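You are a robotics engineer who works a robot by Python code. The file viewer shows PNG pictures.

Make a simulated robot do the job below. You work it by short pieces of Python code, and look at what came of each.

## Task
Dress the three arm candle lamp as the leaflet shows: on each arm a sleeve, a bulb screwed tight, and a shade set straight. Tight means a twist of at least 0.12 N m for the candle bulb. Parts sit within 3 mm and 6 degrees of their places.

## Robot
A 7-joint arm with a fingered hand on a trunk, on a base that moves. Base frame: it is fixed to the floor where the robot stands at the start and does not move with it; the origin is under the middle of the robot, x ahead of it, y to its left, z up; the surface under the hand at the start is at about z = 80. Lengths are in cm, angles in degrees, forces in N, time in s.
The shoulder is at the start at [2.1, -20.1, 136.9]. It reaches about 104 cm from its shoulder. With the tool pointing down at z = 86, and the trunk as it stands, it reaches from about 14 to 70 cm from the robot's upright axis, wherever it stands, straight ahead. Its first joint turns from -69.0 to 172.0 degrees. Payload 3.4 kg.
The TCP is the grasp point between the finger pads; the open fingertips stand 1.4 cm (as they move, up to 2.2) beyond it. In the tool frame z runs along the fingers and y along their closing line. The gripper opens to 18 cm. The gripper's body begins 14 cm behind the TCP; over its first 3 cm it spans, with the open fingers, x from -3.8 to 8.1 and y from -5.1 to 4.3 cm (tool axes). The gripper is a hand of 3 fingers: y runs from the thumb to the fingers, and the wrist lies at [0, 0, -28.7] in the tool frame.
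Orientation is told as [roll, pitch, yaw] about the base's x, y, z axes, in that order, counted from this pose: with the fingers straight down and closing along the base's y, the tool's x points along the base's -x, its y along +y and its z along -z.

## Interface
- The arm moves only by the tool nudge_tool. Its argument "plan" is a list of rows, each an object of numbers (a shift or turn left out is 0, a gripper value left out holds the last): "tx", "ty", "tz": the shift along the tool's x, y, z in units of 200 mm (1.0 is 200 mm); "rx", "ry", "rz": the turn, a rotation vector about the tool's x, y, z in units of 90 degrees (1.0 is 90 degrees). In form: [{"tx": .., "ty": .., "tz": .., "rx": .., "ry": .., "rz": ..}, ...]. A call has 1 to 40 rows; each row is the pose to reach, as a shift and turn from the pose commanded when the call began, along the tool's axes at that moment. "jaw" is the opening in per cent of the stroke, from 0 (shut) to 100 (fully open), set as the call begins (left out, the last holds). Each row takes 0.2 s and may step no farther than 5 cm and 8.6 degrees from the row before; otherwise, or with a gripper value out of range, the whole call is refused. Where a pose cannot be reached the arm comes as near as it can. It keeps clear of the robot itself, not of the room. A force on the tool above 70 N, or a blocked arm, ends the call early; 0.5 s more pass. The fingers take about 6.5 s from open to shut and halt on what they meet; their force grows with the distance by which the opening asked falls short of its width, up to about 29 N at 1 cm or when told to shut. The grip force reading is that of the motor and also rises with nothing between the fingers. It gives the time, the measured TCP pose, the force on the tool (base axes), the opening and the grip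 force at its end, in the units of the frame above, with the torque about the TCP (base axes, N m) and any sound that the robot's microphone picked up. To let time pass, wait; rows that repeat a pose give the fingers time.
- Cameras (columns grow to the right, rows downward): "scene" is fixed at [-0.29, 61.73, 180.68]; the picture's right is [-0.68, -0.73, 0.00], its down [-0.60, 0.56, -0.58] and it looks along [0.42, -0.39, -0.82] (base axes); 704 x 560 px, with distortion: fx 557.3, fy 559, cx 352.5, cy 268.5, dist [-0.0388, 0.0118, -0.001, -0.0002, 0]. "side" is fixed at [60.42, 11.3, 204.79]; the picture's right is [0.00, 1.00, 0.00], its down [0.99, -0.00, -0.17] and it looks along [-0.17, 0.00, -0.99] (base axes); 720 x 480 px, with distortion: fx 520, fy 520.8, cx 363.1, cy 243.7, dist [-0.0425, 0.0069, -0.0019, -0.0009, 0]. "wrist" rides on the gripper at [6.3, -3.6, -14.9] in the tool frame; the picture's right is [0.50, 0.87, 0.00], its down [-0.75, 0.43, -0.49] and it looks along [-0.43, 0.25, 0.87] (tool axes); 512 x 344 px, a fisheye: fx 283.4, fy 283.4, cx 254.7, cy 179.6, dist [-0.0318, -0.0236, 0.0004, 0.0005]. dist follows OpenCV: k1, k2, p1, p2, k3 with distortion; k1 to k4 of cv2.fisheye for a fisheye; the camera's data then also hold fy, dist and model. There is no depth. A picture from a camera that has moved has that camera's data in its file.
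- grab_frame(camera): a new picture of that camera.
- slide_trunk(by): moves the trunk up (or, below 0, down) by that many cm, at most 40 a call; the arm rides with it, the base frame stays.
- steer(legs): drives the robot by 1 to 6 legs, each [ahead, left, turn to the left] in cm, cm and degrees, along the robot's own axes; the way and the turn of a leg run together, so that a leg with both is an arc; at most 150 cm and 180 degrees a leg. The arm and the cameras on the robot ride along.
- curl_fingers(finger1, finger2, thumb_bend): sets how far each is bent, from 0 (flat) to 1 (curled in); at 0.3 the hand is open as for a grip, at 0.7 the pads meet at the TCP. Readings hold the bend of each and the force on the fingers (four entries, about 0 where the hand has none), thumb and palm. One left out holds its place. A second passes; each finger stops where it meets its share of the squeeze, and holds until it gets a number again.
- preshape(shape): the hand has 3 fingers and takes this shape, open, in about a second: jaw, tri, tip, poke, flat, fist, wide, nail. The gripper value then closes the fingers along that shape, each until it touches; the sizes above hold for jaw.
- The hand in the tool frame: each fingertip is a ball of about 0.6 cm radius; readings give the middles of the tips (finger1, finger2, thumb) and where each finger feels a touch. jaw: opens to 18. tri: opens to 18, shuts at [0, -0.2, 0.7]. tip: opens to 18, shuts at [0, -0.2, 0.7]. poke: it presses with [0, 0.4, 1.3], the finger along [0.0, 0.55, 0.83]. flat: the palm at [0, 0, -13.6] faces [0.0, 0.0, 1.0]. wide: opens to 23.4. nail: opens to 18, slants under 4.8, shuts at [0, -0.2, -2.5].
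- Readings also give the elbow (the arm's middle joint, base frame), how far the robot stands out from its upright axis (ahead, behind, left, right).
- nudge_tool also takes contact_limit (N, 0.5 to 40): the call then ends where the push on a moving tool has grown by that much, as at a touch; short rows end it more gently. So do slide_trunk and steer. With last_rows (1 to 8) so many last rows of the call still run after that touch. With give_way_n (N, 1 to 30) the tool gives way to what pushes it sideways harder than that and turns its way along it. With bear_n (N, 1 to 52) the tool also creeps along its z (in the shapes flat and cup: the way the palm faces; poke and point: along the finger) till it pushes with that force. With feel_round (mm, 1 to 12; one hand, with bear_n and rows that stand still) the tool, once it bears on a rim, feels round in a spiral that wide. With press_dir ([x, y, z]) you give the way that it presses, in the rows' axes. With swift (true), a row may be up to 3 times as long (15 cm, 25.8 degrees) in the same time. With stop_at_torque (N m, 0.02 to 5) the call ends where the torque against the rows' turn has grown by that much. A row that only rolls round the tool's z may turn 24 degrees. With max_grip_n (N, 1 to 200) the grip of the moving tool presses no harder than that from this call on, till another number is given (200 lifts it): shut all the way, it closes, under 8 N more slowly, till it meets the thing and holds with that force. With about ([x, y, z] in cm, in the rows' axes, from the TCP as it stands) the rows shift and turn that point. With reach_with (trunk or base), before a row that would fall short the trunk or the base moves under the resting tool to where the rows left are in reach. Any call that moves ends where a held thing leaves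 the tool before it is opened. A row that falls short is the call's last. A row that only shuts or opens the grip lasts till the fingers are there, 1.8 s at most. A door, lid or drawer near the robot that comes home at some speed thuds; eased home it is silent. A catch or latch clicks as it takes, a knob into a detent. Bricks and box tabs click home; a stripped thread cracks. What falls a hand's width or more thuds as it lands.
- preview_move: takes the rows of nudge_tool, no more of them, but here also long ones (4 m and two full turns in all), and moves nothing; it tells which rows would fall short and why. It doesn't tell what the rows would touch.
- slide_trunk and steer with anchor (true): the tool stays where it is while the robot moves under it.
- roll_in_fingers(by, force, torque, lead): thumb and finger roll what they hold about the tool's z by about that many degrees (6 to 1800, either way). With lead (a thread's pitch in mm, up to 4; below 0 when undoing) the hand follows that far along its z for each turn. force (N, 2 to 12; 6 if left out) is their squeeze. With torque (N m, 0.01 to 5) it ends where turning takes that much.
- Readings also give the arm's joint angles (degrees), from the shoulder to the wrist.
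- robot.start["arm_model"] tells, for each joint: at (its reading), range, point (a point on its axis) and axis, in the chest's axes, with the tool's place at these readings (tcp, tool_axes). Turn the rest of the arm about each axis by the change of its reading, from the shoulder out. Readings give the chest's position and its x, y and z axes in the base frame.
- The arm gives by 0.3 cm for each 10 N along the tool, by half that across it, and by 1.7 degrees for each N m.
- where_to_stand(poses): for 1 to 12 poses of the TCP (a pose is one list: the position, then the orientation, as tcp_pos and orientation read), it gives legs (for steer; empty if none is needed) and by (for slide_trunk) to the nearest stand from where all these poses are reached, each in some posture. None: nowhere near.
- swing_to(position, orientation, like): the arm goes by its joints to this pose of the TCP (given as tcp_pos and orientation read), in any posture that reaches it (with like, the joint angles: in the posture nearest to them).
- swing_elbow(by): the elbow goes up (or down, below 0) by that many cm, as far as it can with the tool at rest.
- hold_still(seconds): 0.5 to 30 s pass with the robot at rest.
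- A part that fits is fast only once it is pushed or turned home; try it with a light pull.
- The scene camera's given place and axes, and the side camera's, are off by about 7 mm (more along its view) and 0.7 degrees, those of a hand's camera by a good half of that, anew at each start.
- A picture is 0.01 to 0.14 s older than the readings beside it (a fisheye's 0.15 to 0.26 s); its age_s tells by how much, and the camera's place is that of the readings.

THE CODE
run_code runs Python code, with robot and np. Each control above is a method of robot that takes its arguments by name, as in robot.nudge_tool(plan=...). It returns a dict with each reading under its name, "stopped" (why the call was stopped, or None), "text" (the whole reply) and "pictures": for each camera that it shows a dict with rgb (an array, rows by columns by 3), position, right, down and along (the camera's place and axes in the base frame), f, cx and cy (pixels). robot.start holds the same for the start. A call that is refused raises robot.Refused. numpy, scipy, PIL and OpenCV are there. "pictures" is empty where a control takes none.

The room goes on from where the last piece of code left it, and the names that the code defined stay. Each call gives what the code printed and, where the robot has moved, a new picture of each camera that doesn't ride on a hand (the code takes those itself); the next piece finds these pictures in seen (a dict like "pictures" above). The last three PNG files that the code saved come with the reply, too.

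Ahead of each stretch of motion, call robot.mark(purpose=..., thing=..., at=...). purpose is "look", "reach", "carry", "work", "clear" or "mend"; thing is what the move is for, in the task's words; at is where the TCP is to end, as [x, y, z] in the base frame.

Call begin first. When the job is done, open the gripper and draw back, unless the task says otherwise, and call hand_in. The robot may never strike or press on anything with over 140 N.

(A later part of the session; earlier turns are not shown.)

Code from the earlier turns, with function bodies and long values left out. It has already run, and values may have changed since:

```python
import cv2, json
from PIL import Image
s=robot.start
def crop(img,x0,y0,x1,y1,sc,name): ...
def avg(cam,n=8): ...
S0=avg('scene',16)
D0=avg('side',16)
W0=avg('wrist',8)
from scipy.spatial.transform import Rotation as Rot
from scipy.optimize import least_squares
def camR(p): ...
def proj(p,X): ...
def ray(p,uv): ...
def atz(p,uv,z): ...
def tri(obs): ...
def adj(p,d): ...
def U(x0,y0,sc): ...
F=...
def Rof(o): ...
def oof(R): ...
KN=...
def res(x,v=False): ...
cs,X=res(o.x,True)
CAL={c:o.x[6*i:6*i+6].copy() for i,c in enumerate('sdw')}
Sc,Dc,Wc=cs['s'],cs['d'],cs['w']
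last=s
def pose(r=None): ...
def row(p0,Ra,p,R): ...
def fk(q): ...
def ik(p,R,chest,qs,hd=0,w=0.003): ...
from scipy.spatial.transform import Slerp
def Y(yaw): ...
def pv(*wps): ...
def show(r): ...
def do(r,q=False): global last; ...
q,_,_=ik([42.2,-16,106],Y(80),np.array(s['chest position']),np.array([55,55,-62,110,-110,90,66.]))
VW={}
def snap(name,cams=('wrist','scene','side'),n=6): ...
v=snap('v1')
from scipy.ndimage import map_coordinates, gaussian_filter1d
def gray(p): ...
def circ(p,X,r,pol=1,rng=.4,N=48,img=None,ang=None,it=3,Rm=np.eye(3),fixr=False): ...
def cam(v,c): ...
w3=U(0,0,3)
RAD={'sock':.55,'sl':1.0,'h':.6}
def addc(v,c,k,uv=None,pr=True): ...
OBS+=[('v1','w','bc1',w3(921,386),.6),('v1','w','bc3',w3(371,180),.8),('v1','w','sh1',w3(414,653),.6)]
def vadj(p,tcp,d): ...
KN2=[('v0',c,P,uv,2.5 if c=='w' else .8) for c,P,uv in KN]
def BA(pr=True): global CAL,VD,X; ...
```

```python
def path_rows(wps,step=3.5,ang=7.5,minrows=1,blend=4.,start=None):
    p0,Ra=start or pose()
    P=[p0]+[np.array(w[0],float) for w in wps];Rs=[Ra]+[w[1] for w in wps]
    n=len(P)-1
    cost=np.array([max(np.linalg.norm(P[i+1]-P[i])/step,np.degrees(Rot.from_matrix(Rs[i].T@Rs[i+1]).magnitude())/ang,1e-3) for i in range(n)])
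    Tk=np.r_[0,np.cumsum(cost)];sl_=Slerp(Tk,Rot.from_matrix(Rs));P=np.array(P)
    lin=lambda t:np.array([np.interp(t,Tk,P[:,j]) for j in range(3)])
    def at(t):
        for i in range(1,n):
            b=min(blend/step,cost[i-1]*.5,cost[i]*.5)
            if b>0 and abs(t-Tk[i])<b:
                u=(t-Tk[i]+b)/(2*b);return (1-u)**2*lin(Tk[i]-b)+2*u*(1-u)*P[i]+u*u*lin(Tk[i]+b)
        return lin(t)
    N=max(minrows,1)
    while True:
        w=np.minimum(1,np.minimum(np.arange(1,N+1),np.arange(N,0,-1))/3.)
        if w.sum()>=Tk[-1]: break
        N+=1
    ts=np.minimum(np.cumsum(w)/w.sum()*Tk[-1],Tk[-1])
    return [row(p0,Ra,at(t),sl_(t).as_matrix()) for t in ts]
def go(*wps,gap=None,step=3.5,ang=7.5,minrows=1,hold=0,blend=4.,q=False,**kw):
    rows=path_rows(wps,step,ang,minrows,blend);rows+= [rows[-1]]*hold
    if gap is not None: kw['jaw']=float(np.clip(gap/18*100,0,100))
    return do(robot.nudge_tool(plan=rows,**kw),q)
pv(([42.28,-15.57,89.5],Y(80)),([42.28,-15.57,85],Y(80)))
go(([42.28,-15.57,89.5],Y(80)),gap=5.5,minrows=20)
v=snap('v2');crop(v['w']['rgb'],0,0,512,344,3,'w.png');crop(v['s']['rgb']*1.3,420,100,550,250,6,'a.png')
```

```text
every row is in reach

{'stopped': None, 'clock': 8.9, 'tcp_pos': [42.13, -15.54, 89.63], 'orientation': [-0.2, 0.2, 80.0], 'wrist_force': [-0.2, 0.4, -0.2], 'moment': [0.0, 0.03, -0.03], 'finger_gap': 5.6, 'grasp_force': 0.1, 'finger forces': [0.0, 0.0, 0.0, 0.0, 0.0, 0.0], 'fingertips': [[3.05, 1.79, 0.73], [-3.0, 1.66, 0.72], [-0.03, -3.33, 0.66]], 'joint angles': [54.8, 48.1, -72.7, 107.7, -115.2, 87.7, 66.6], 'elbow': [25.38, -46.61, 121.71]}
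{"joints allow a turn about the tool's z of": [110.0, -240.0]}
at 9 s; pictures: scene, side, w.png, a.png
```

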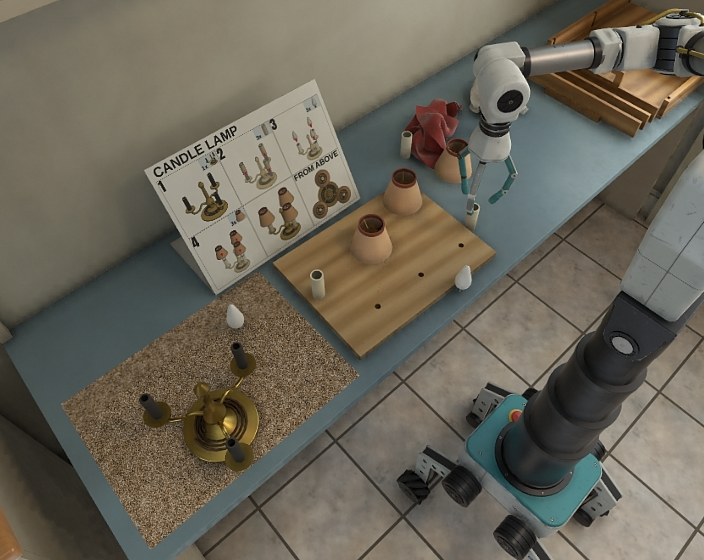

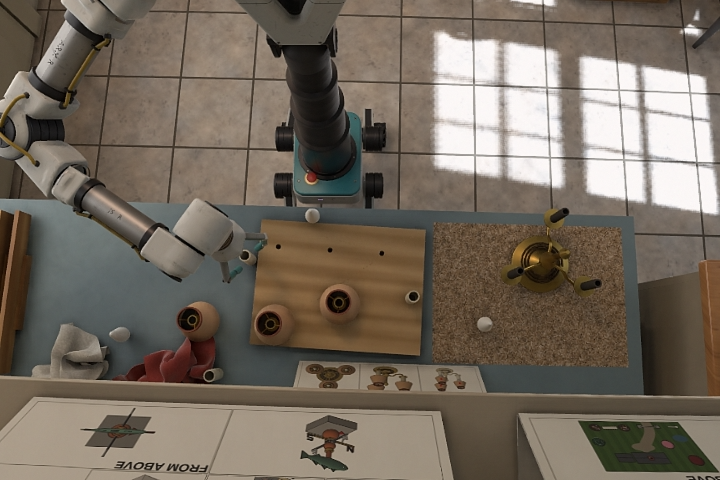

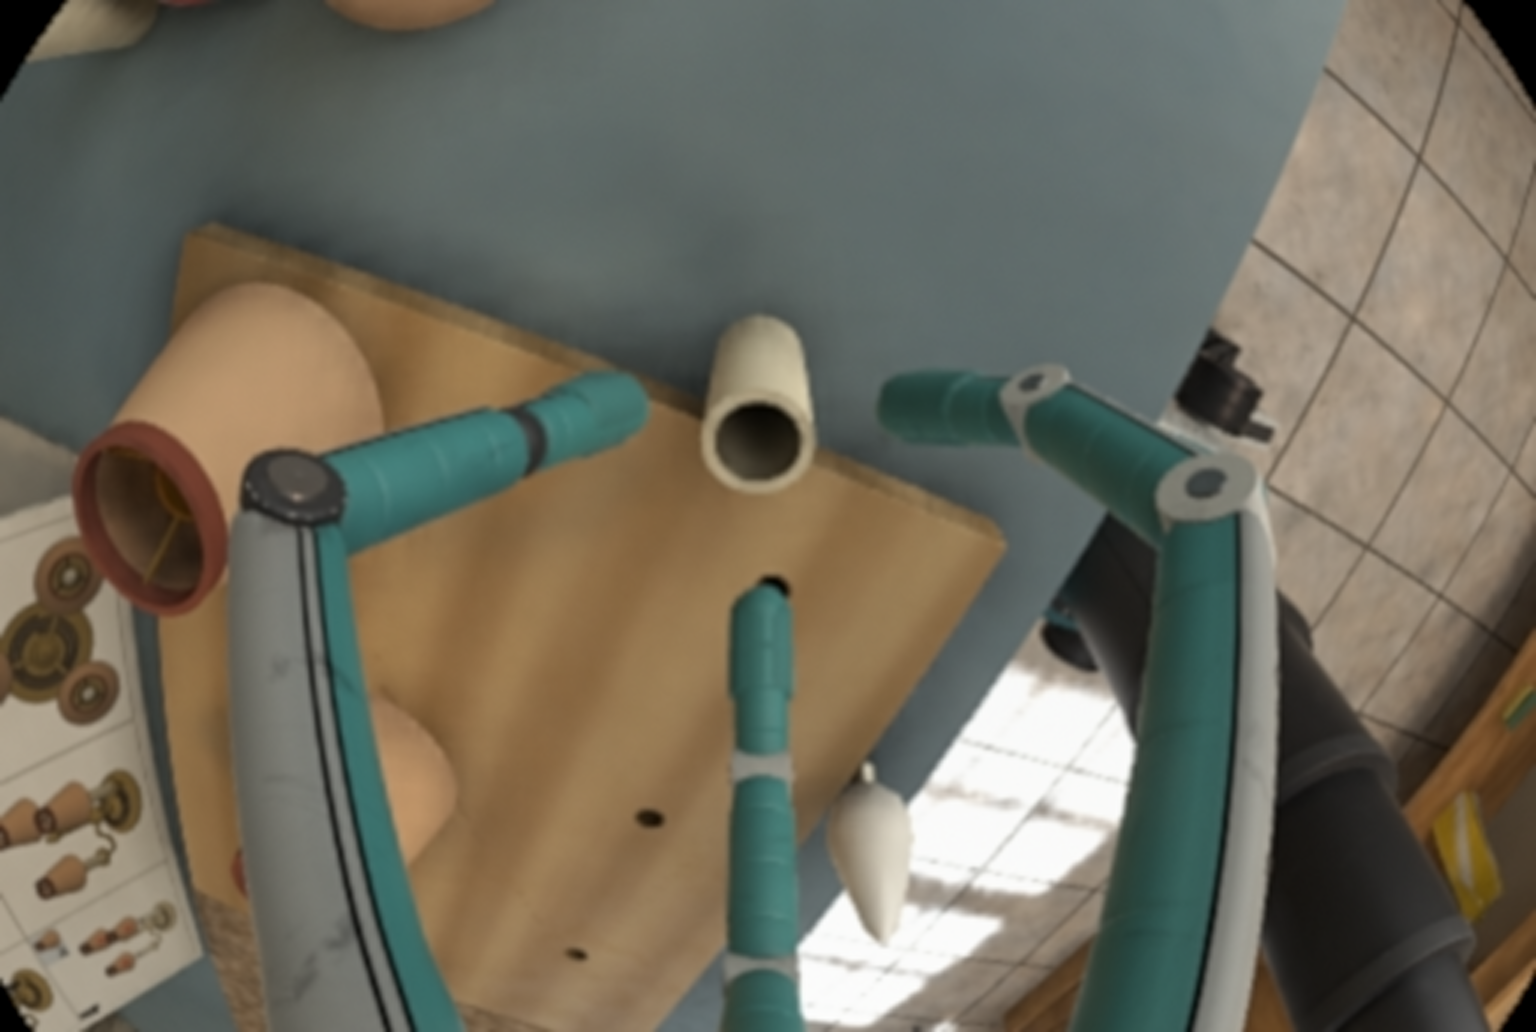

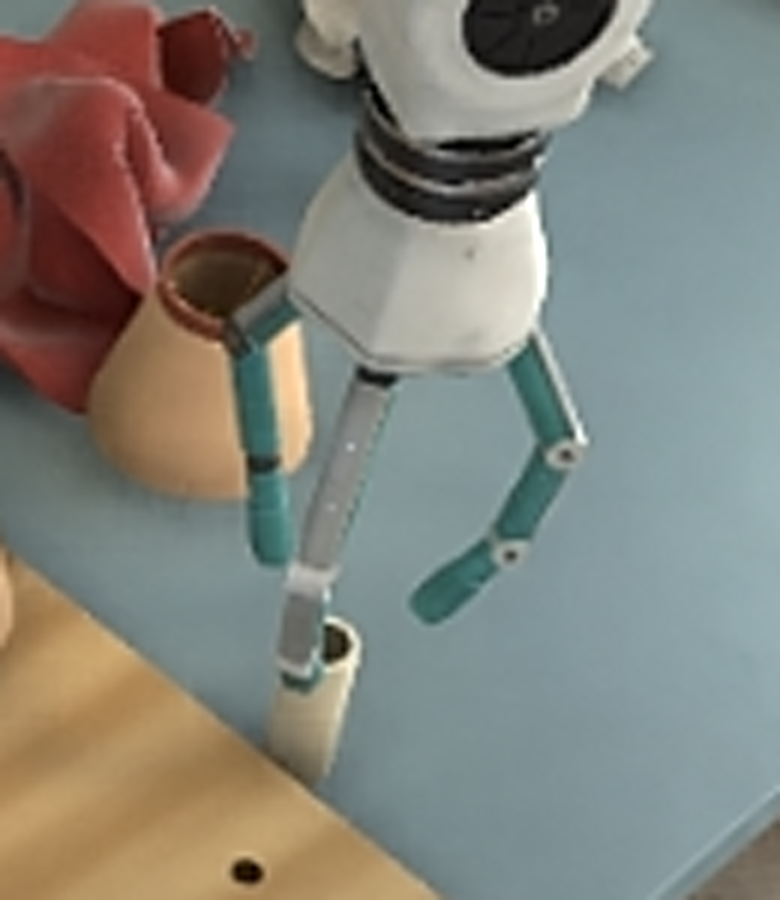

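```python
for k,uv in dict(sl2=w3(757,441),h2=w3(650,818),h3=w3(576,954)).items(): addc('v2','w',k,uv)
OBS+=[('v2','w','bc1',w3(1006,543),.8),('v2','w','bc3',w3(186,236),.8)]
def tipsW(r): return np.array(r['tcp_pos'])+np.array(r['fingertips'])@Rof(r['orientation']).T
t2=tipsW(VW['v2']['r']);u=U(420,100,6)
KN2+=[('v2','s',t2[0],u(431,604),.6),('v2','s',t2[2],u(270,548),.6)]
BA()
p=cam('v2','w');print(proj(p,t2)*3+1)
print(circ(p,X['sl2'],1.0),circ(p,X['sl2'],1.4,pol=0,rng=.2,img=p['rgb'][...,2],ang=np.linspace(50,170,20)))
def overlay(p,curves,box,sc,name,gain=1.):
    x0,y0,x1,y1=box
    im=np.clip(cv2.resize(p['rgb'][y0:y1,x0:x1]*gain,None,fx=sc,fy=sc,interpolation=cv2.INTER_CUBIC),0,255).astype(np.uint8).copy()
    for i,cv in enumerate(curves):
        uv=(proj(p,cv)-[x0,y0]+.5)*sc-.5
        for a in uv:
            if np.all(np.abs(a)<5000): cv2.circle(im,(int(round(a[0])),int(round(a[1]))),1,[(255,0,0),(0,255,0),(0,80,255),(255,0,255)][i%4],-1)
    if name: Image.fromarray(im).save(name)
    return im
def ring(c,r,R=np.eye(3),n=40):
    a=np.linspace(0,2*np.pi,n,endpoint=False);return np.array(c)+np.c_[r*np.cos(a),r*np.sin(a),0*a]@R.T
def ball(p,c,r):
    v=c-p['position'];v/=np.linalg.norm(v);a=np.cross(v,[1,0,0]);a/=np.linalg.norm(a)
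    return ring(c,r,np.c_[a,np.cross(v,a),v])
overlay(p,[ball(p,t,.6) for t in t2]+[ring(X['sl2'],1.38),ring(np.r_[X['sl2'][:2],80.1],1.38),ring(X['sl2'],1.03)],(170,90,340,230),7,'w.png');
```

```text
v2 w sl2 [ 42.28 -15.64  86.89] 1.014 0.008 [ 0.22 -0.81]
v2 w h2 [40.2   3.61 81.76] 0.553 0.007 [-0.3  -1.02]
v2 w h3 [41.   16.02 81.76] 0.534 0.011 [-0.32 -0.78]
v0 s rms 0.17 worst sh3 0.37
v0 d rms 0.21 worst bc1 0.91
v0 w rms 0.41 worst bc1 1.43
v1 w rms 0.21 worst bc1 0.55
v2 w rms 0.3 worst bc1 0.72
cost 33.7050520375324 {'s': array([ 0.11,  0.24, -0.3 , -0.35,  0.01, -0.67]), 'd': array([ 0.03,  0.3 , -0.65, -0.24, -0.22,  0.27]), 'w': array([ 0.03,  0.01, -1.13,  0.12, -0.22, -0.06])} sd w [0.08 0.09 0.09 0.09 0.11 0.13]
{'v0': array([ 0.03, -0.  ,  0.  , -0.01, -0.04, -0.05]), 'v1': array([-0.02, -0.07, -0.02, -0.07,  0.03, -0.01]), 'v2': array([-0.01,  0.01,  0.04,  0.02,  0.01,  0.06])}
bc1 [ 32.57 -13.09  81.63] [0.08 0.08 0.13]
bc2 [65.03 25.02 81.65] [0.19 0.18 0.13]
bc3 [ 62.39 -14.77  81.65] [0.12 0.11 0.13]
fin [43.31 54.92 96.38] [0.21 0.21 0.26]
h1 [39.31 -8.69 81.69] [0.07 0.07 0.13]
h2 [40.13  3.8  81.66] [0.09 0.09 0.13]
h3 [40.92 16.27 81.66] [0.11 0.12 0.13]
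mat1 [66.74 28.23 79.55] [0.21 0.19 0.33]
sh1 [53.07  6.23 89.32] [0.11 0.11 0.12]
sh2 [57.92 -9.12 89.31] [0.1  0.1  0.13]
sh3 [ 57.05 -27.33  87.68] [0.09 0.09 0.13]
sl1 [51.8  23.09 88.5 ] [0.13 0.14 0.13]
sl2 [ 42.27 -15.58  86.81] [0.06 0.06 0.12]
sl3 [ 69.43 -22.47  86.77] [0.11 0.1  0.12]
sockA [46.79 45.69 94.63] [0.17 0.18 0.16]
sockB [49.55 62.48 94.64] [0.21 0.22 0.17]
sockC [33.6  56.49 94.64] [0.19 0.2  0.17]
[[909.61 410.1 ]
 [759.96 616.18]
 [623.03 416.37]]
(array([ 42.28, -15.61,  86.81]), np.float64(1.0179195352027577), np.float64(0.007244974049730628), array([252.17, 147.07])) (array([ 42.29, -15.62,  86.81]), np.float64(1.349159810297824), np.float64(0.006415090166185146), array([252.15, 146.9 ]))
at 9 s; pictures: w.png
```

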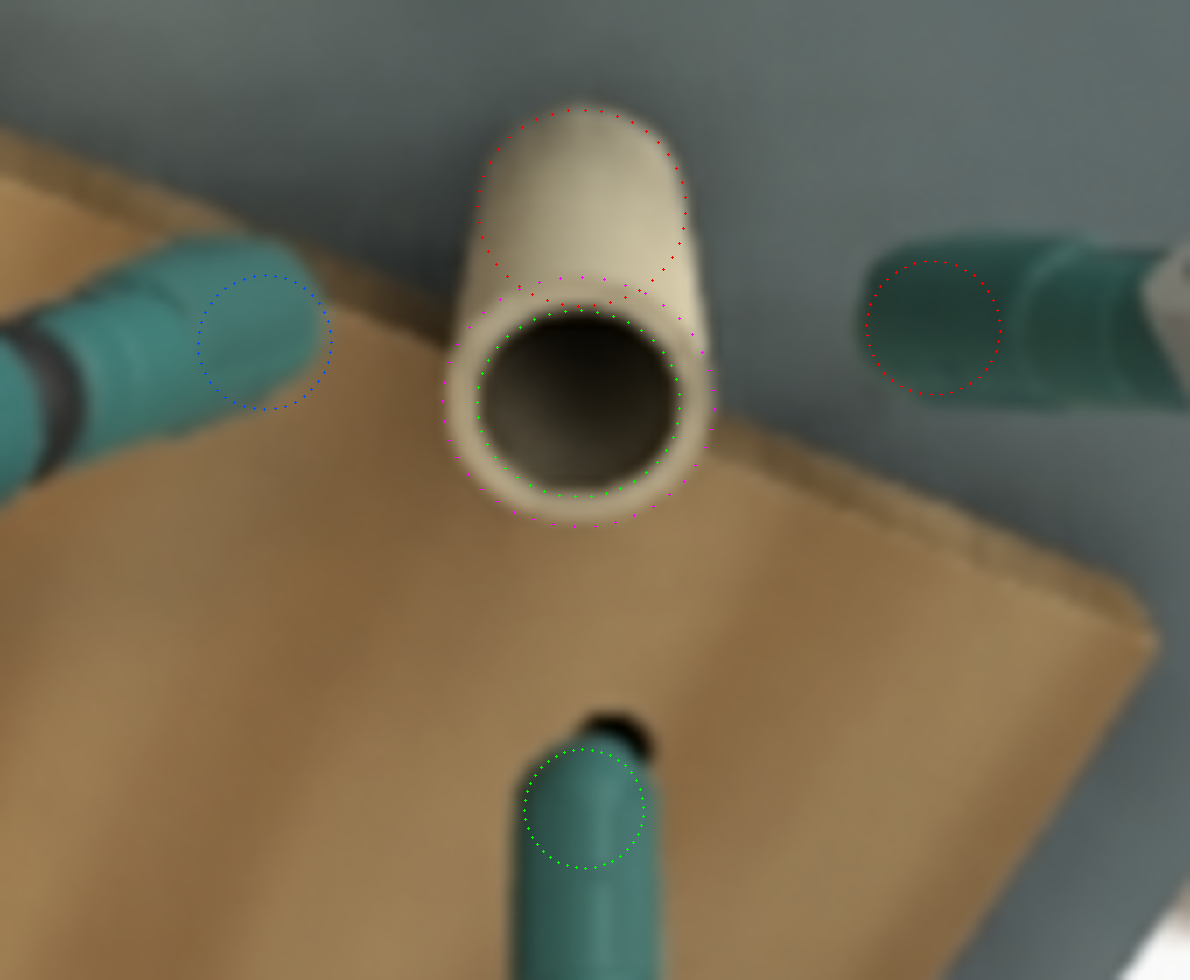

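```python
def apply(P,rw):
    p,R=P
    return p+R@np.array([rw.get('tx',0),rw.get('ty',0),rw.get('tz',0)])*20,R@Rot.from_rotvec(np.array([rw.get('rx',0),rw.get('ry',0),rw.get('rz',0)])*90,degrees=True).as_matrix()
CMD=apply((np.array([42.2,-16,106.]),Y(80)),row(*pose(VW['v1']['r']),[42.28,-15.57,89.5],Y(80)))
print(CMD[0],oof(CMD[1]))
def nud(rows,gap=None,q=False,**kw):
    global CMD
    if gap is not None: kw['jaw']=float(np.clip(gap/18*100,0,100))
    r=do(robot.nudge_tool(plan=rows,**kw),q)
    CMD=apply(CMD,rows[-1])
    if r['stopped'] or 'bear_n' in kw or 'give_way_n' in kw or np.linalg.norm(CMD[0]-r['tcp_pos'])>.5:
        CMD=pose(r);print('CMD reset')
    return r
def go(*wps,gap=None,step=3.5,ang=7.5,minrows=1,hold=0,blend=4.,q=False,meas=False,**kw):
    rows=path_rows(wps,step,ang,minrows,blend,start=pose() if meas else CMD);rows+= [rows[-1]]*hold
    return nud(rows,gap,q,**kw)
go(([42.28,-15.6,85.0],Y(80)),gap=3.8,minrows=6)
v=snap('v3',('wrist',));p=cam('v3','w');print(circ(p,X['sl2'],1.0))
```

```text
[ 42.26 -15.66  89.6 ] [-0.1  0.2 80. ]
{'stopped': None, 'clock': 10.5, 'tcp_pos': [42.25, -15.56, 85.05], 'orientation': [0.0, 0.1, 80.1], 'wrist_force': [0.6, -0.4, -0.2], 'moment': [-0.01, 0.01, -0.01], 'finger_gap': 3.87, 'grasp_force': 0.1, 'finger forces': [0.0, 0.0, 0.0, 0.0, 0.0, 0.0], 'fingertips': [[2.2, 1.35, 0.65], [-2.19, 1.3, 0.71], [-0.04, -2.61, 0.86]], 'joint angles': [51.5, 46.7, -74.3, 103.7, -118.5, 83.4, 65.0], 'elbow': [25.0, -45.86, 119.55]}
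{"joints allow a turn about the tool's z of": [140.0, -240.0]}
(array([ 42.32, -15.45,  86.81]), np.float64(1.0256119667188728), np.float64(0.0062660058168910356), array([250.37, 177.84]))
at 11 s; pictures: scene, side
```

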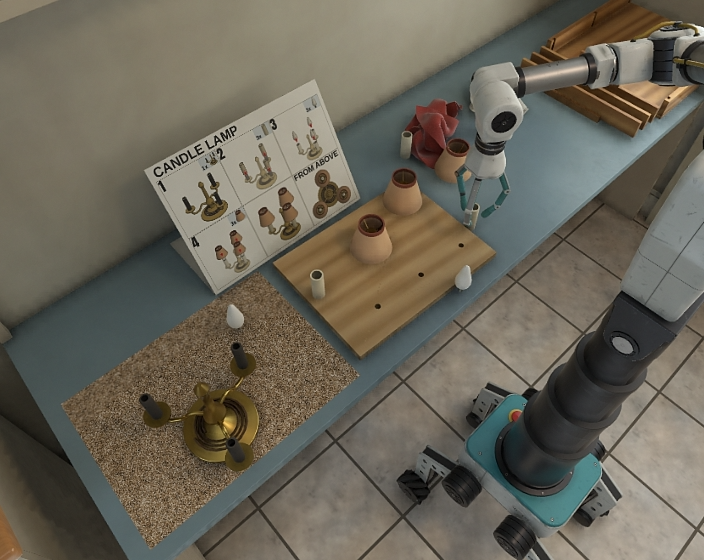

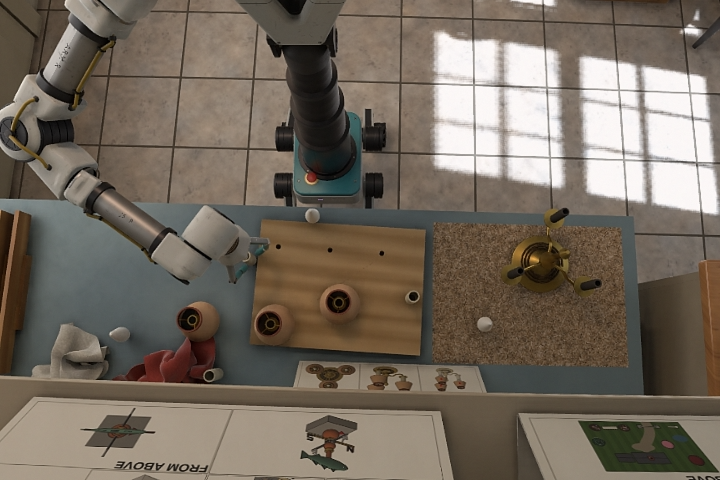

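```python
addc('v3','w','sl2');BA(False);print(X['sl2'],VD)
nud([{}],gap=0,max_grip_n=7.5)
v=snap('v4',('wrist','scene'));p=cam('v4','w');print(circ(p,X['sl2'],1.0));t2=tipsW(last)
overlay(p,[ball(p,t,.6) for t in t2]+[ring(X['sl2'],1.35),ring(np.r_[X['sl2'][:2],80.0],1.35)],(170,90,340,230),7,'w.png');print(last['text'])
```

```text
v3 w sl2 [ 42.32 -15.45  86.81] 1.026 0.006 [-1.59  1.71]
cost 35.47826028432725 {'s': array([ 0.13,  0.23, -0.27, -0.35,  0.02, -0.67]), 'd': array([ 0.02,  0.3 , -0.62, -0.25, -0.22,  0.28]), 'w': array([ 0.08, -0.01, -1.12,  0.16, -0.19, -0.04])} sd w [0.08 0.09 0.09 0.09 0.11 0.13]
[ 42.27 -15.57  86.86] {'v0': array([ 0.03,  0.  ,  0.01,  0.01, -0.04, -0.05]), 'v1': array([-0.01, -0.05, -0.02, -0.07,  0.01, -0.  ]), 'v2': array([0.01, 0.05, 0.05, 0.02, 0.01, 0.06]), 'v3': array([-0.03, -0.06, -0.02,  0.  , -0.  , -0.  ])}
{'stopped': None, 'clock': 12.0, 'tcp_pos': [42.25, -15.55, 85.05], 'orientation': [0.0, 0.1, 80.1], 'wrist_force': [-0.1, 0.5, 0.3], 'moment': [-0.01, 0.01, 0.0], 'finger_gap': 2.28, 'grasp_force': 7.6, 'finger forces': [6.8, 6.2, 0.1, 0.0, 6.6, 0.0], 'fingertips': [[1.66, 0.92, 0.75], [-1.63, 0.88, 0.72], [0.18, -1.45, 0.65]], 'joint angles': [51.5, 46.7, -74.3, 103.7, -118.5, 83.4, 65.0], 'elbow': [25.0, -45.86, 119.55]}
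{'mean force': [-0.08, 0.02, 0.24], 'touch': [[1.21, 0.84, 0.72], [-1.23, 0.95, 0.67], [-0.11, -0.99, 0.68]], "joints allow a turn about the tool's z of": [140.0, -240.0]}
(array([ 41.69, -15.28,  86.86]), np.float64(1.0348273750776793), np.float64(0.012569925422486337), array([259.32, 183.86]))
clock: 12.0
tcp_pos: [42.25, -15.55, 85.05]
orientation: [0.0, 0.1, 80.1]
wrist_force: [-0.1, 0.5, 0.3]
mean force: [-0.08, 0.02, 0.24]
moment: [-0.01, 0.01, 0.0]
finger_gap: 2.28
grasp_force: 7.6
shape: tip
bend: [0.65, 0.65, 0.66]
finger forces: [6.8, 6.2, 0.1, 0.0, 6.6, 0.0]
fingertips: [[1.66, 0.92, 0.75], [-1.63, 0.88, 0.72], [0.18, -1.45, 0.65]]
touch: [[1.21, 0.84, 0.72], [-1.23, 0.95, 0.67], [-0.11, -0.99, 0.68]]
joint angles: [51.5, 46.7, -74.3, 103.7, -118.5, 83.4, 65.0]
elbow: [25.0, -45.86, 119.55]
joints allow a turn about the tool's z of: [140.0, -240.0]
trunk travel left (down, up): [-47.4, 6.8]
robot x, y, heading: [0.27, 0.09, 0.3]
stands out: [52.7, 25.6, 23.9, 54.4]
chest position: [0.48, -0.54, 136.74]
chest axes: [[1.0, 0.0, -0.005], [0.0, 1.0, 0.0043], [0.005, -0.0043, 1.0]]
at 12 s; pictures: scene, side, w.png
```

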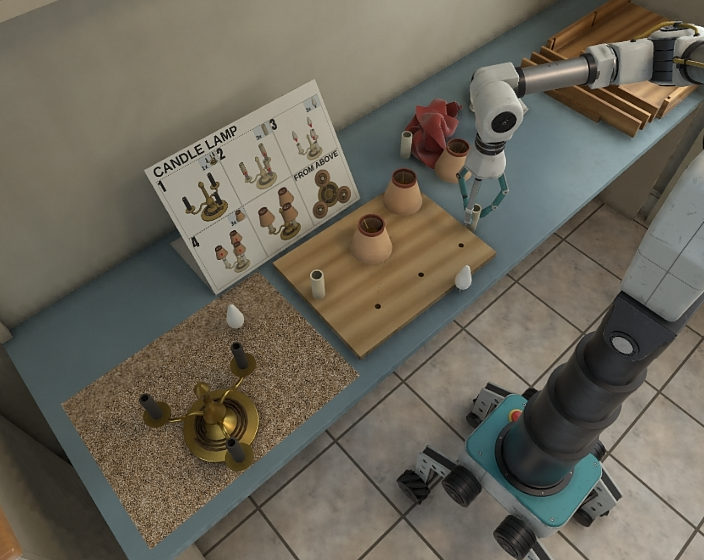

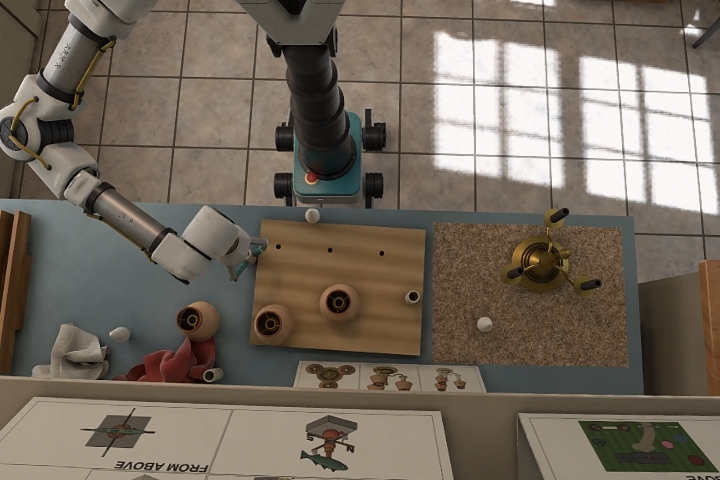

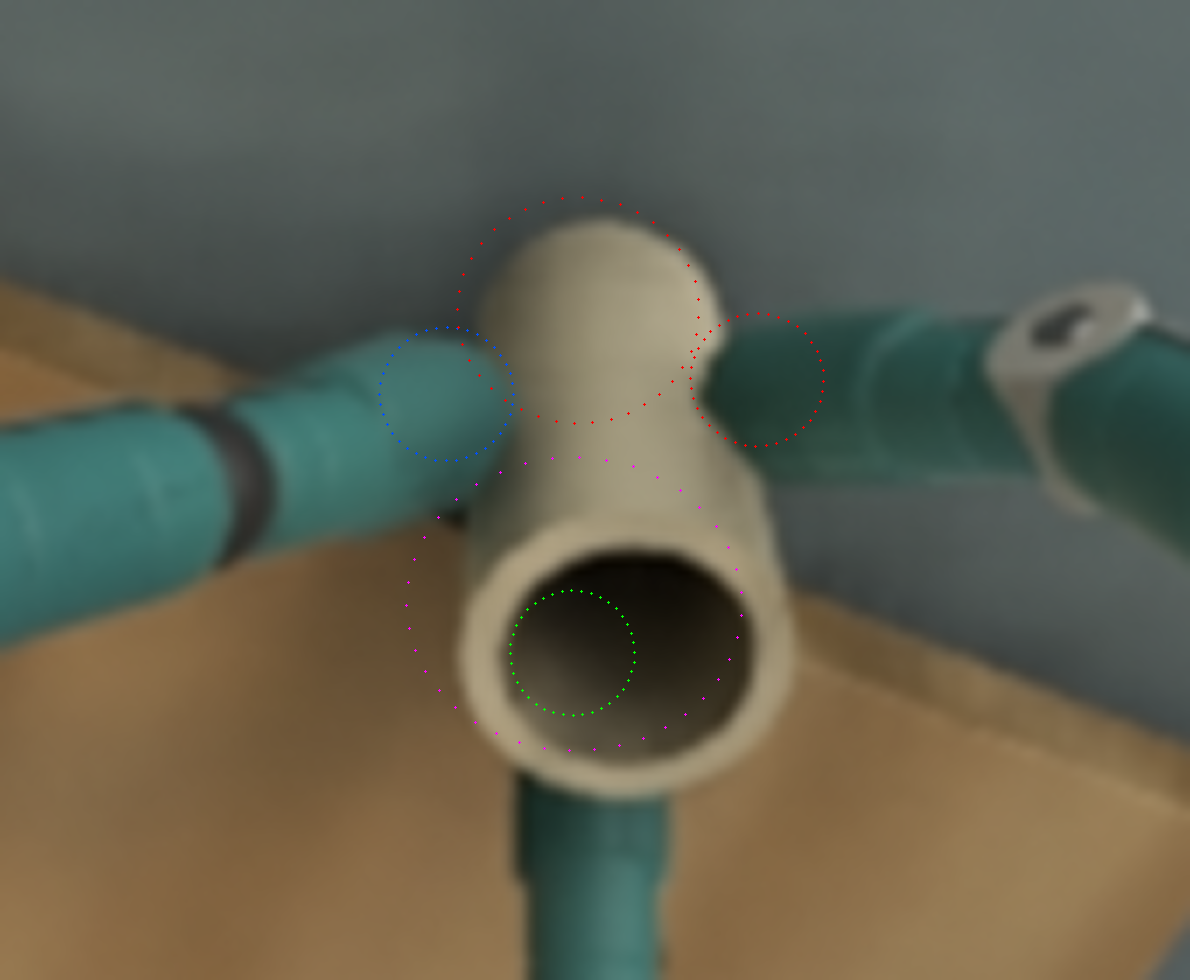

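```python
robot.mark(purpose='carry',thing='sleeve',at=[49.5,62.5,93])
go(([42.28,-15.6,97],Y(80)),([42,-3,108],Y(76)),([41,12,108],Y(72)),blend=6)
do(robot.steer(legs=[[13.0,27.9,10]]));CMD=pose()
print(last['text'])
v=snap('v5');crop(v['w']['rgb'],0,0,512,344,3,'w.png')
```

```text
{'stopped': None, 'clock': 15.6, 'tcp_pos': [40.98, 12.09, 107.97], 'orientation': [-0.1, -0.3, 72.2], 'wrist_force': [-0.3, 0.3, -0.4], 'moment': [-0.01, 0.0, 0.01], 'finger_gap': 2.2, 'grasp_force': 7.9, 'finger forces': [8.1, 8.0, 0.1, 0.0, 4.8, 0.0], 'fingertips': [[1.68, 1.08, 0.6], [-1.55, 0.95, 0.69], [-0.04, -1.38, 0.62]], 'joint angles': [81.4, 9.3, -79.7, 94.6, -98.3, 99.2, 101.7], 'elbow': [40.26, -23.02, 131.78]}
{'touch': [[1.25, 0.98, 0.75], [-1.18, 0.96, 0.67], [0.01, -0.91, 0.76]], "joints allow a turn about the tool's z of": [70.0, -270.0]}
{'stopped': None, 'clock': 18.3, 'tcp_pos': [48.66, 47.71, 108.15], 'orientation': [-0.1, -0.1, 82.1], 'wrist_force': [-0.3, 0.6, -0.3], 'moment': [0.0, -0.01, 0.02], 'finger_gap': 2.14, 'grasp_force': 7.5, 'finger forces': [7.8, 7.7, 0.1, 0.0, 4.0, 0.1], 'fingertips': [[1.68, 1.08, 0.6], [-1.46, 1.05, 0.71], [-0.03, -1.37, 0.66]], 'joint angles': [81.4, 9.1, -79.8, 94.6, -98.3, 99.4, 101.8], 'elbow': [54.06, 13.26, 131.64]}
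{'touch': [[1.22, 0.92, 0.79], [-1.12, 0.83, 0.77], [-0.03, -0.88, 0.65]]}
clock: 18.3
tcp_pos: [48.66, 47.71, 108.15]
orientation: [-0.1, -0.1, 82.1]
wrist_force: [-0.3, 0.6, -0.3]
moment: [0.0, -0.01, 0.02]
finger_gap: 2.14
grasp_force: 7.5
shape: tip
bend: [0.65, 0.65, 0.66]
finger forces: [7.8, 7.7, 0.1, 0.0, 4.0, 0.1]
fingertips: [[1.68, 1.08, 0.6], [-1.46, 1.05, 0.71], [-0.03, -1.37, 0.66]]
touch: [[1.22, 0.92, 0.79], [-1.12, 0.83, 0.77], [-0.03, -0.88, 0.65]]
joint angles: [81.4, 9.1, -79.8, 94.6, -98.3, 99.4, 101.8]
elbow: [54.06, 13.26, 131.64]
trunk travel left (down, up): [-47.5, 6.8]
robot x, y, heading: [10.59, 29.04, 9.9]
stands out: [51.7, 26.7, 25.8, 29.6]
chest position: [10.86, 28.66, 136.86]
chest axes: [[0.9848, 0.1736, -0.0055], [-0.1736, 0.9848, 0.0017], [0.0057, -0.0007, 1.0]]
at 18 s; pictures: scene, side, w.png
```

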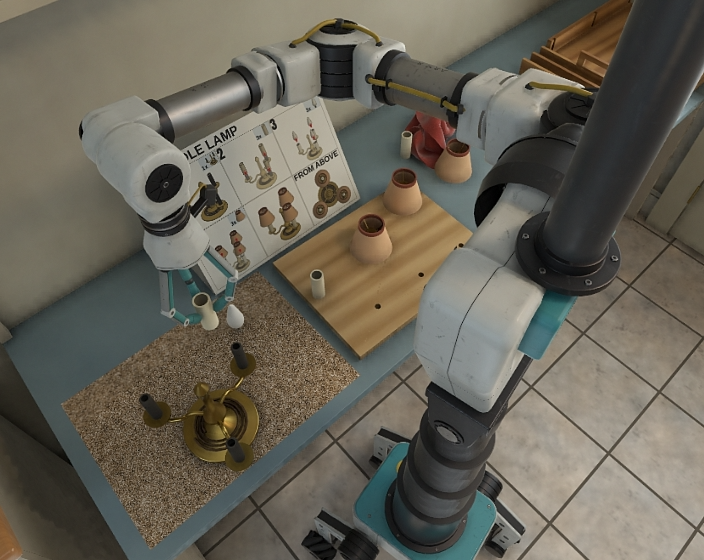

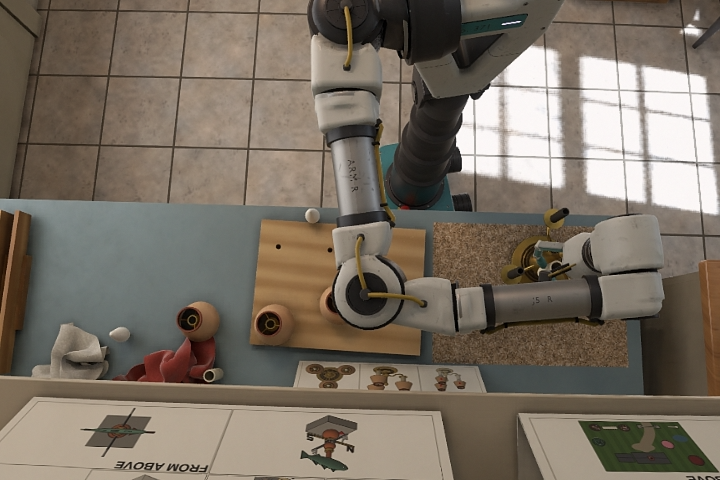

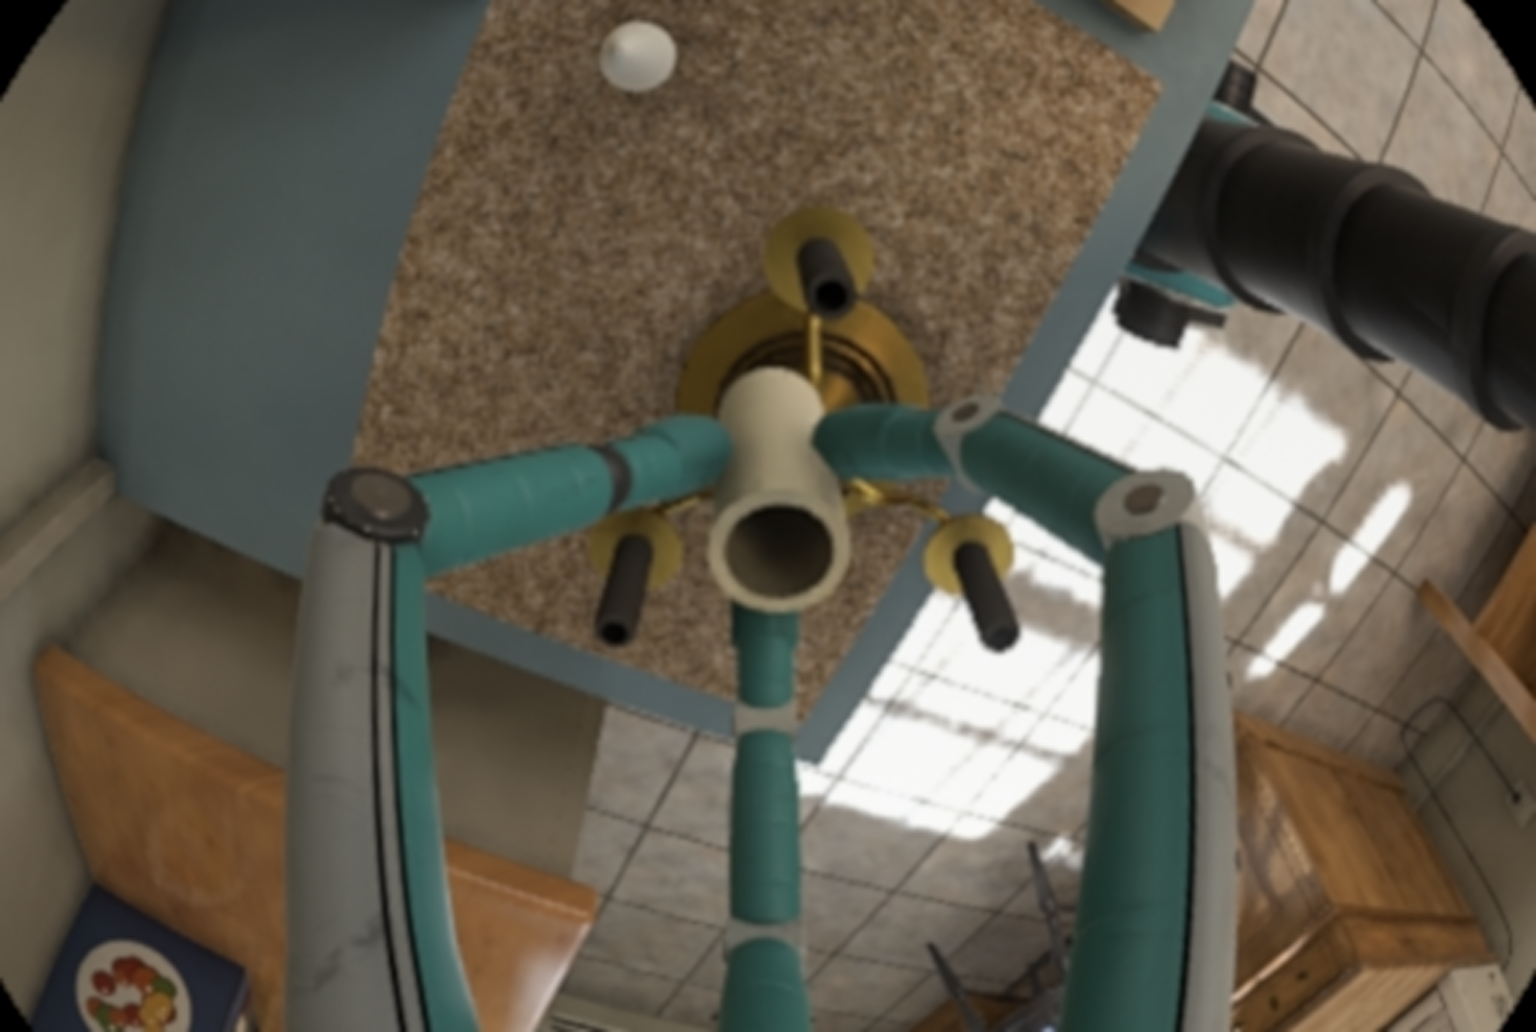

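```python
def sockfit(p,P):
    g=gray(p);uv=proj(p,P)[0]
    rim=proj(p,ring(P,.72));lv=np.median(map_coordinates(g,[rim[:,1],rim[:,0]],order=1))
    return circ(p,P,.55,rng=.3,img=np.minimum(g,lv*1.0))
def panfit(p,P):
    rgb=p['rgb'];yel=(rgb[...,1]-rgb[...,2])/(rgb.sum(2)+20)*300
    return circ(p,P,2.3,pol=-1,rng=.45,img=yel)
OBS=[o for o in OBS if not o[2].startswith('sock')]
for k in 'ABC':
    X['pan'+k]=np.r_[X['sock'+k][:2],88.]
    for c in 'sd':
        p=cam('v0',c);o=sockfit(p,atz(p,F['sock'+k][c],X['sock'+k][2]));print(k,c,o,F['sock'+k][c]);OBS.append(('v0',c,'sock'+k,o[3],.2))
for k,uv in dict(A=w3(831,293),B=w3(615,632),C=w3(999,637)).items():
    p=cam('v5','w');o=sockfit(p,atz(p,uv,X['sock'+k][2]));print(k,o,X['sock'+k]);OBS.append(('v5','w','sock'+k,o[3],.25 if k!='C' else .5))
for k in 'ABC':
    ob=[]
    for v_,c in (('v0','s'),('v0','d'),('v5','w')):
        p=cam(v_,c);o=panfit(p,X['pan'+k]);print('pan',k,c,o);ob.append((p,o[3]))
    print(tri(ob))
BA()
```

```text
A s (array([46.71, 45.74, 94.68]), np.float64(0.5833099824460467), np.float64(0.020605226164268024), array([235.72, 345.73])) [235.8 345.4]
A d (array([46.82, 45.66, 94.68]), np.float64(0.5594631792610891), np.float64(0.02461192215652785), array([520.01, 270.51])) [520.08 270.25]
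B s (array([49.4 , 62.5 , 94.69]), np.float64(0.5685190177241775), np.float64(0.01357478666173161), array([144.12, 397.74])) [143.8 397.4]
B d (array([49.54, 62.39, 94.69]), np.float64(0.5623914693210018), np.float64(0.022888205894132336), array([597.24, 282.84])) [597.25 282.58]
C s (array([33.58, 56.47, 94.69]), np.float64(0.5852466187328933), np.float64(0.011781457627404755), array([230.88, 442.21])) [231.  442.6]
C d (array([33.66, 56.4 , 94.69]), np.float64(0.5741148168292617), np.float64(0.021622289146936514), array([565.1 , 211.05])) [564.92 211.08]
A (array([46.88, 45.91, 94.68]), np.float64(0.5392528328778742), np.float64(0.00825150021981844), array([276.61,  98.22])) [46.77 45.67 94.68]
B (array([49.6 , 62.58, 94.69]), np.float64(0.5316280779334925), np.float64(0.010295647585537044), array([204.25, 210.52])) [49.52 62.45 94.69]
C (array([33.82, 56.54, 94.69]), np.float64(0.5461756725245572), np.float64(0.0447609456646362), array([333.56, 212.09])) [33.59 56.46 94.69]
pan A s (array([46.46, 45.86, 88.  ]), np.float64(2.3715003862864394), np.float64(0.03416577745183017), array([242.51, 364.22]))
pan A d (array([46.95, 45.35, 88.  ]), np.float64(2.2227434432665767), np.float64(0.04263090481840818), array([509.89, 274.76]))
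pan A w (array([46.89, 45.91, 88.  ]), np.float64(2.371730213430247), np.float64(0.03360031442473187), array([272.65,  86.53]))
(array([46.81, 45.85, 87.33]), array([-0.5 ,  0.35,  1.32, -0.26,  0.4 , -1.15]))
pan B s (array([49.13, 62.54, 88.  ]), np.float64(2.370950427774075), np.float64(0.04306141018090577), array([156.76, 414.11]))
pan B d (array([49.55, 62.2 , 88.  ]), np.float64(2.4223703234283462), np.float64(0.058057193151504954), array([583.41, 285.94]))
pan B w (array([49.6 , 62.37, 88.  ]), np.float64(2.3195936804718706), np.float64(0.04291909665151889), array([211.3 , 182.99]))
(array([49.51, 62.58, 87.45]), array([-0.47, -0.21,  0.6 ,  0.06,  0.62, -0.53]))
pan C s (array([33.43, 56.5 , 88.  ]), np.float64(2.377353779992502), np.float64(0.035288575290001796), array([238.73, 456.22]))
pan C d (array([33.76, 56.2 , 88.  ]), np.float64(2.366779155011418), np.float64(0.04285662689070046), array([553.28, 218.34]))
pan C w (array([34.12, 56.43, 88.  ]), np.float64(2.3143457599501853), np.float64(0.03505406353222779), array([322.07, 184.83]))
(array([33.72, 56.56, 87.36]), array([-0.67,  0.15,  0.52,  0.44,  0.92, -0.62]))
v0 s rms 0.17 worst sh3 0.38
v0 d rms 0.21 worst bc1 0.95
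v0 w rms 0.42 worst bc1 1.43
v1 w rms 0.21 worst bc1 0.53
v2 w rms 0.28 worst bc1 0.66
v3 w rms 0.04 worst sl2 0.05
v5 w rms 0.13 worst sockC 0.3
cost 35.565109932652874 {'s': array([-0.02,  0.32, -0.52, -0.37,  0.  , -0.71]), 'd': array([ 0.04,  0.33, -0.89, -0.24, -0.26,  0.26]), 'w': array([ 0.04, -0.02, -1.16,  0.17, -0.2 , -0.07])} sd w [0.07 0.08 0.09 0.09 0.1  0.09]
{'v0': array([ 0.03, -0.  ,  0.01,  0.01, -0.04, -0.05]), 'v1': array([-0.  , -0.03, -0.01, -0.05,  0.01, -0.01]), 'v2': array([0.01, 0.06, 0.04, 0.01, 0.01, 0.06]), 'v3': array([-0.03, -0.07, -0.03,  0.  , -0.  , -0.  ]), 'v5': array([-0.01, -0.02,  0.  , -0.01,  0.01,  0.01])}
bc1 [ 32.57 -13.04  81.61] [0.08 0.08 0.11]
bc2 [65.12 25.13 81.63] [0.14 0.13 0.11]
bc3 [ 62.45 -14.73  81.63] [0.1  0.09 0.11]
fin [43.36 55.1  96.4 ] [0.13 0.12 0.25]
h1 [39.33 -8.63 81.66] [0.06 0.06 0.1 ]
h2 [40.15  3.89 81.63] [0.06 0.06 0.1 ]
h3 [40.95 16.39 81.64] [0.07 0.07 0.11]
mat1 [66.83 28.36 79.54] [0.16 0.13 0.31]
sh1 [53.12  6.32 89.31] [0.08 0.08 0.11]
sh2 [57.97 -9.07 89.3 ] [0.08 0.08 0.11]
sh3 [ 57.1  -27.31  87.65] [0.08 0.08 0.11]
sl1 [51.85 23.21 88.5 ] [0.08 0.08 0.12]
sl2 [ 42.29 -15.54  86.79] [0.05 0.06 0.1 ]
sl3 [ 69.5  -22.45  86.75] [0.08 0.08 0.1 ]
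sockA [46.87 45.9  94.5 ] [0.08 0.08 0.14]
sockB [49.6  62.72 94.48] [0.1  0.11 0.14]
sockC [33.67 56.68 94.5 ] [0.1  0.09 0.14]
at 18 s; pictures: none, as the robot has not moved
```

```python
from scipy.spatial import ConvexHull
from scipy.ndimage import binary_dilation
def axR(a):
    a=np.array(a,float);a/=np.linalg.norm(a);v=np.cross([0,0,1],a);sn=np.linalg.norm(v)
    return np.eye(3) if sn<1e-9 else Rot.from_rotvec(v/sn*np.arctan2(sn,a[2])).as_matrix()
def xR(x): return axR([np.tan(np.radians(x[3])),np.tan(np.radians(x[4])),1])
def teal(p):
    r,g,b=[p['rgb'][...,i] for i in range(3)]
    return binary_dilation(((g-r)>0.27*g)&(g>25)&(b>r),iterations=2)
def outline(p,M,x,sp=1.5):
    R=xR(x);out=[];hulls=[]
    for prof in M['parts']:
        L=np.concatenate([ring([0,0,z],r,n=72) for z,r in prof]);uv=proj(p,x[:3]+L@R.T);h=ConvexHull(uv).vertices
        H=np.r_[h,h[:1]];d=np.r_[0,np.cumsum(np.linalg.norm(np.diff(uv[H],axis=0),axis=1))]
        t=np.arange(0,d[-1],sp);Ls=np.c_[[np.interp(t,d,L[H,j]) for j in range(3)]].T
        u=proj(p,x[:3]+Ls@R.T);tg=np.roll(u,-1,0)-np.roll(u,1,0);n=np.c_[tg[:,1],-tg[:,0]];n/=np.linalg.norm(n,axis=1)[:,None]
        hulls.append(uv[h].astype(np.float32));out.append((Ls,u,n))
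    res=[]
    for i,(Ls,u,n) in enumerate(out):
        k=np.ones(len(u),bool)
        for j,h in enumerate(hulls):
            if j!=i: k&=np.array([cv2.pointPolygonTest(h,(float(a),float(b)),True)<-1 for a,b in u])
        res.append((Ls[k],u[k],n[k]))
    for z,r in M.get('rims',[]):
        u=proj(p,x[:3]+ring([0,0,z],r)@R.T);N=max(int(np.linalg.norm(np.diff(u,axis=0),axis=1).sum()/sp),10)
        Ls=ring([0,0,z],r,n=N);u=proj(p,x[:3]+Ls@R.T);tg=np.roll(u,-1,0)-np.roll(u,1,0);n=np.c_[tg[:,1],-tg[:,0]];n/=np.linalg.norm(n,axis=1)[:,None]
        res.append((Ls,u,n))
    return [np.concatenate([a[i] for a in res]) for i in range(3)]
def edges(p,M,x,rng,mask):
    L,u,n=outline(p,M,x);t=np.arange(-rng-1.5,rng+1.51,.125)
    Pn=u[:,None,:]+t[None,:,None]*n[:,None,:]
    I=np.stack([map_coordinates(p['rgb'][...,c],[Pn[...,1],Pn[...,0]],order=1,mode='nearest') for c in range(3)],-1)
    G=np.linalg.norm(gaussian_filter1d(I,5,axis=1,order=1,mode='nearest'),axis=2)*8
    G[:,np.abs(t)>rng]=0;i=G.argmax(1);g=G.max(1);e=u+t[i][:,None]*n
    Hh,Ww=mask.shape;ei=np.round(e).astype(int);ok=(ei[:,0]>1)&(ei[:,0]<Ww-2)&(ei[:,1]>1)&(ei[:,1]<Hh-2)
    ei=np.clip(ei,0,[Ww-1,Hh-1]);ok&=~mask[ei[:,1],ei[:,0]]&(np.abs(t[i])<rng-.1)&(g>8)
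    return L[ok],e[ok],n[ok],np.sqrt(np.minimum(g[ok]/50,1))
def fit(M,cams,x0,sig=(2,2,2,10,10),rngs=(5,3.5,2.5,2,1.5),img='fit.png',pad=22,pr=True,extra=None):
    x=np.array(x0,float);x0=x.copy();ms=[teal(p) for p in cams]
    for rng in rngs:
        E=[edges(p,M,x,rng*(1.3 if p['model']=='fisheye' else .8),m) for p,m in zip(cams,ms)]
        def f(x):
            R=xR(x)
            return np.concatenate([w*((proj(p,x[:3]+L@R.T)-e)*n).sum(1) for p,(L,e,n,w) in zip(cams,E) if len(L)])
        def fr(x):
            r=f(x);sc=max(rng*.2,.35);r=np.sign(r)*sc*np.sqrt(np.log1p((r/sc)**2))
            return np.r_[r,(x-x0)/np.array(sig),extra(x) if extra else []]
        o=least_squares(fr,x);x=o.x
    if pr: print('fit',x,'sd',np.sqrt(np.diag(np.linalg.inv(o.jac.T@o.jac))),'med',np.median(np.abs(f(x))).round(2),[len(e[0]) for e in E])
    if img:
        ims=[]
        for p,(L,e,n,w) in zip(cams,E):
            La,u,_=outline(p,M,x);c=(u.min(0)+u.max(0))/2;h=int((u.max(0)-u.min(0)).max()/2+pad)
            Hh,Ww=p['rgb'].shape[:2];h=min(h,Hh//2);a=int(np.clip(c[0]-h,0,Ww-2*h));b=int(np.clip(c[1]-h,0,Hh-2*h))
            ims.append(cv2.resize(overlay(p,[x[:3]+La@xR(x).T,x[:3]+L@xR(x).T] if len(L) else [x[:3]+La@xR(x).T],(a,b,a+2*h,b+2*h),560/(2*h),None,1.15),(560,560)))
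        while len(ims)>3 and len(ims)%3: ims.append(ims[0]*0)
        Image.fromarray(np.vstack([np.hstack(ims[i:i+3]) for i in range(0,len(ims),3)])).save(img)
    fit.E=E
    return x
SLV=dict(parts=[[(0,1.35),(2.3,1.35),(4.6,1.35),(6.8,1.35)]],rims=[(6.8,1.03)])
def x_from_tool(o,a,r=None):
    p,R=pose(r);A=R@np.array(a,float);return np.r_[p+R@np.array(o,float),np.degrees(np.arctan(A[0]/A[2])),np.degrees(np.arctan(A[1]/A[2]))]
def to_tool(x,r=None):
    p,R=pose(r);return R.T@(x[:3]-p),R.T@xR(x)[:,2]
x=fit(SLV,[cam('v5','w'),cam('v5','s')],x_from_tool([0,.3,5.05],[0,.04,-1]))
H=to_tool(x);print(H[0],H[1]*57.3)
x=fit(SLV,[cam('v5','w')],x,sig=(2,2,.1,10,10),img=None)
H2=to_tool(x);print(H2[0],H2[1]*57.3)
```

```text
fit [ 48.43  47.87 103.26  -1.19   0.66] sd [0.02 0.02 0.04 0.21 0.23] med 0.18 [168, 62]
[-0.12  0.26  4.89] [ -0.59   1.16 -57.29]
fit [ 48.44  47.85 103.32  -1.12   0.53] sd [0.02 0.03 0.06 0.21 0.24] med 0.08 [168]
[-0.1   0.24  4.83] [ -0.47   1.08 -57.29]
at 18 s; pictures: fit.png
```

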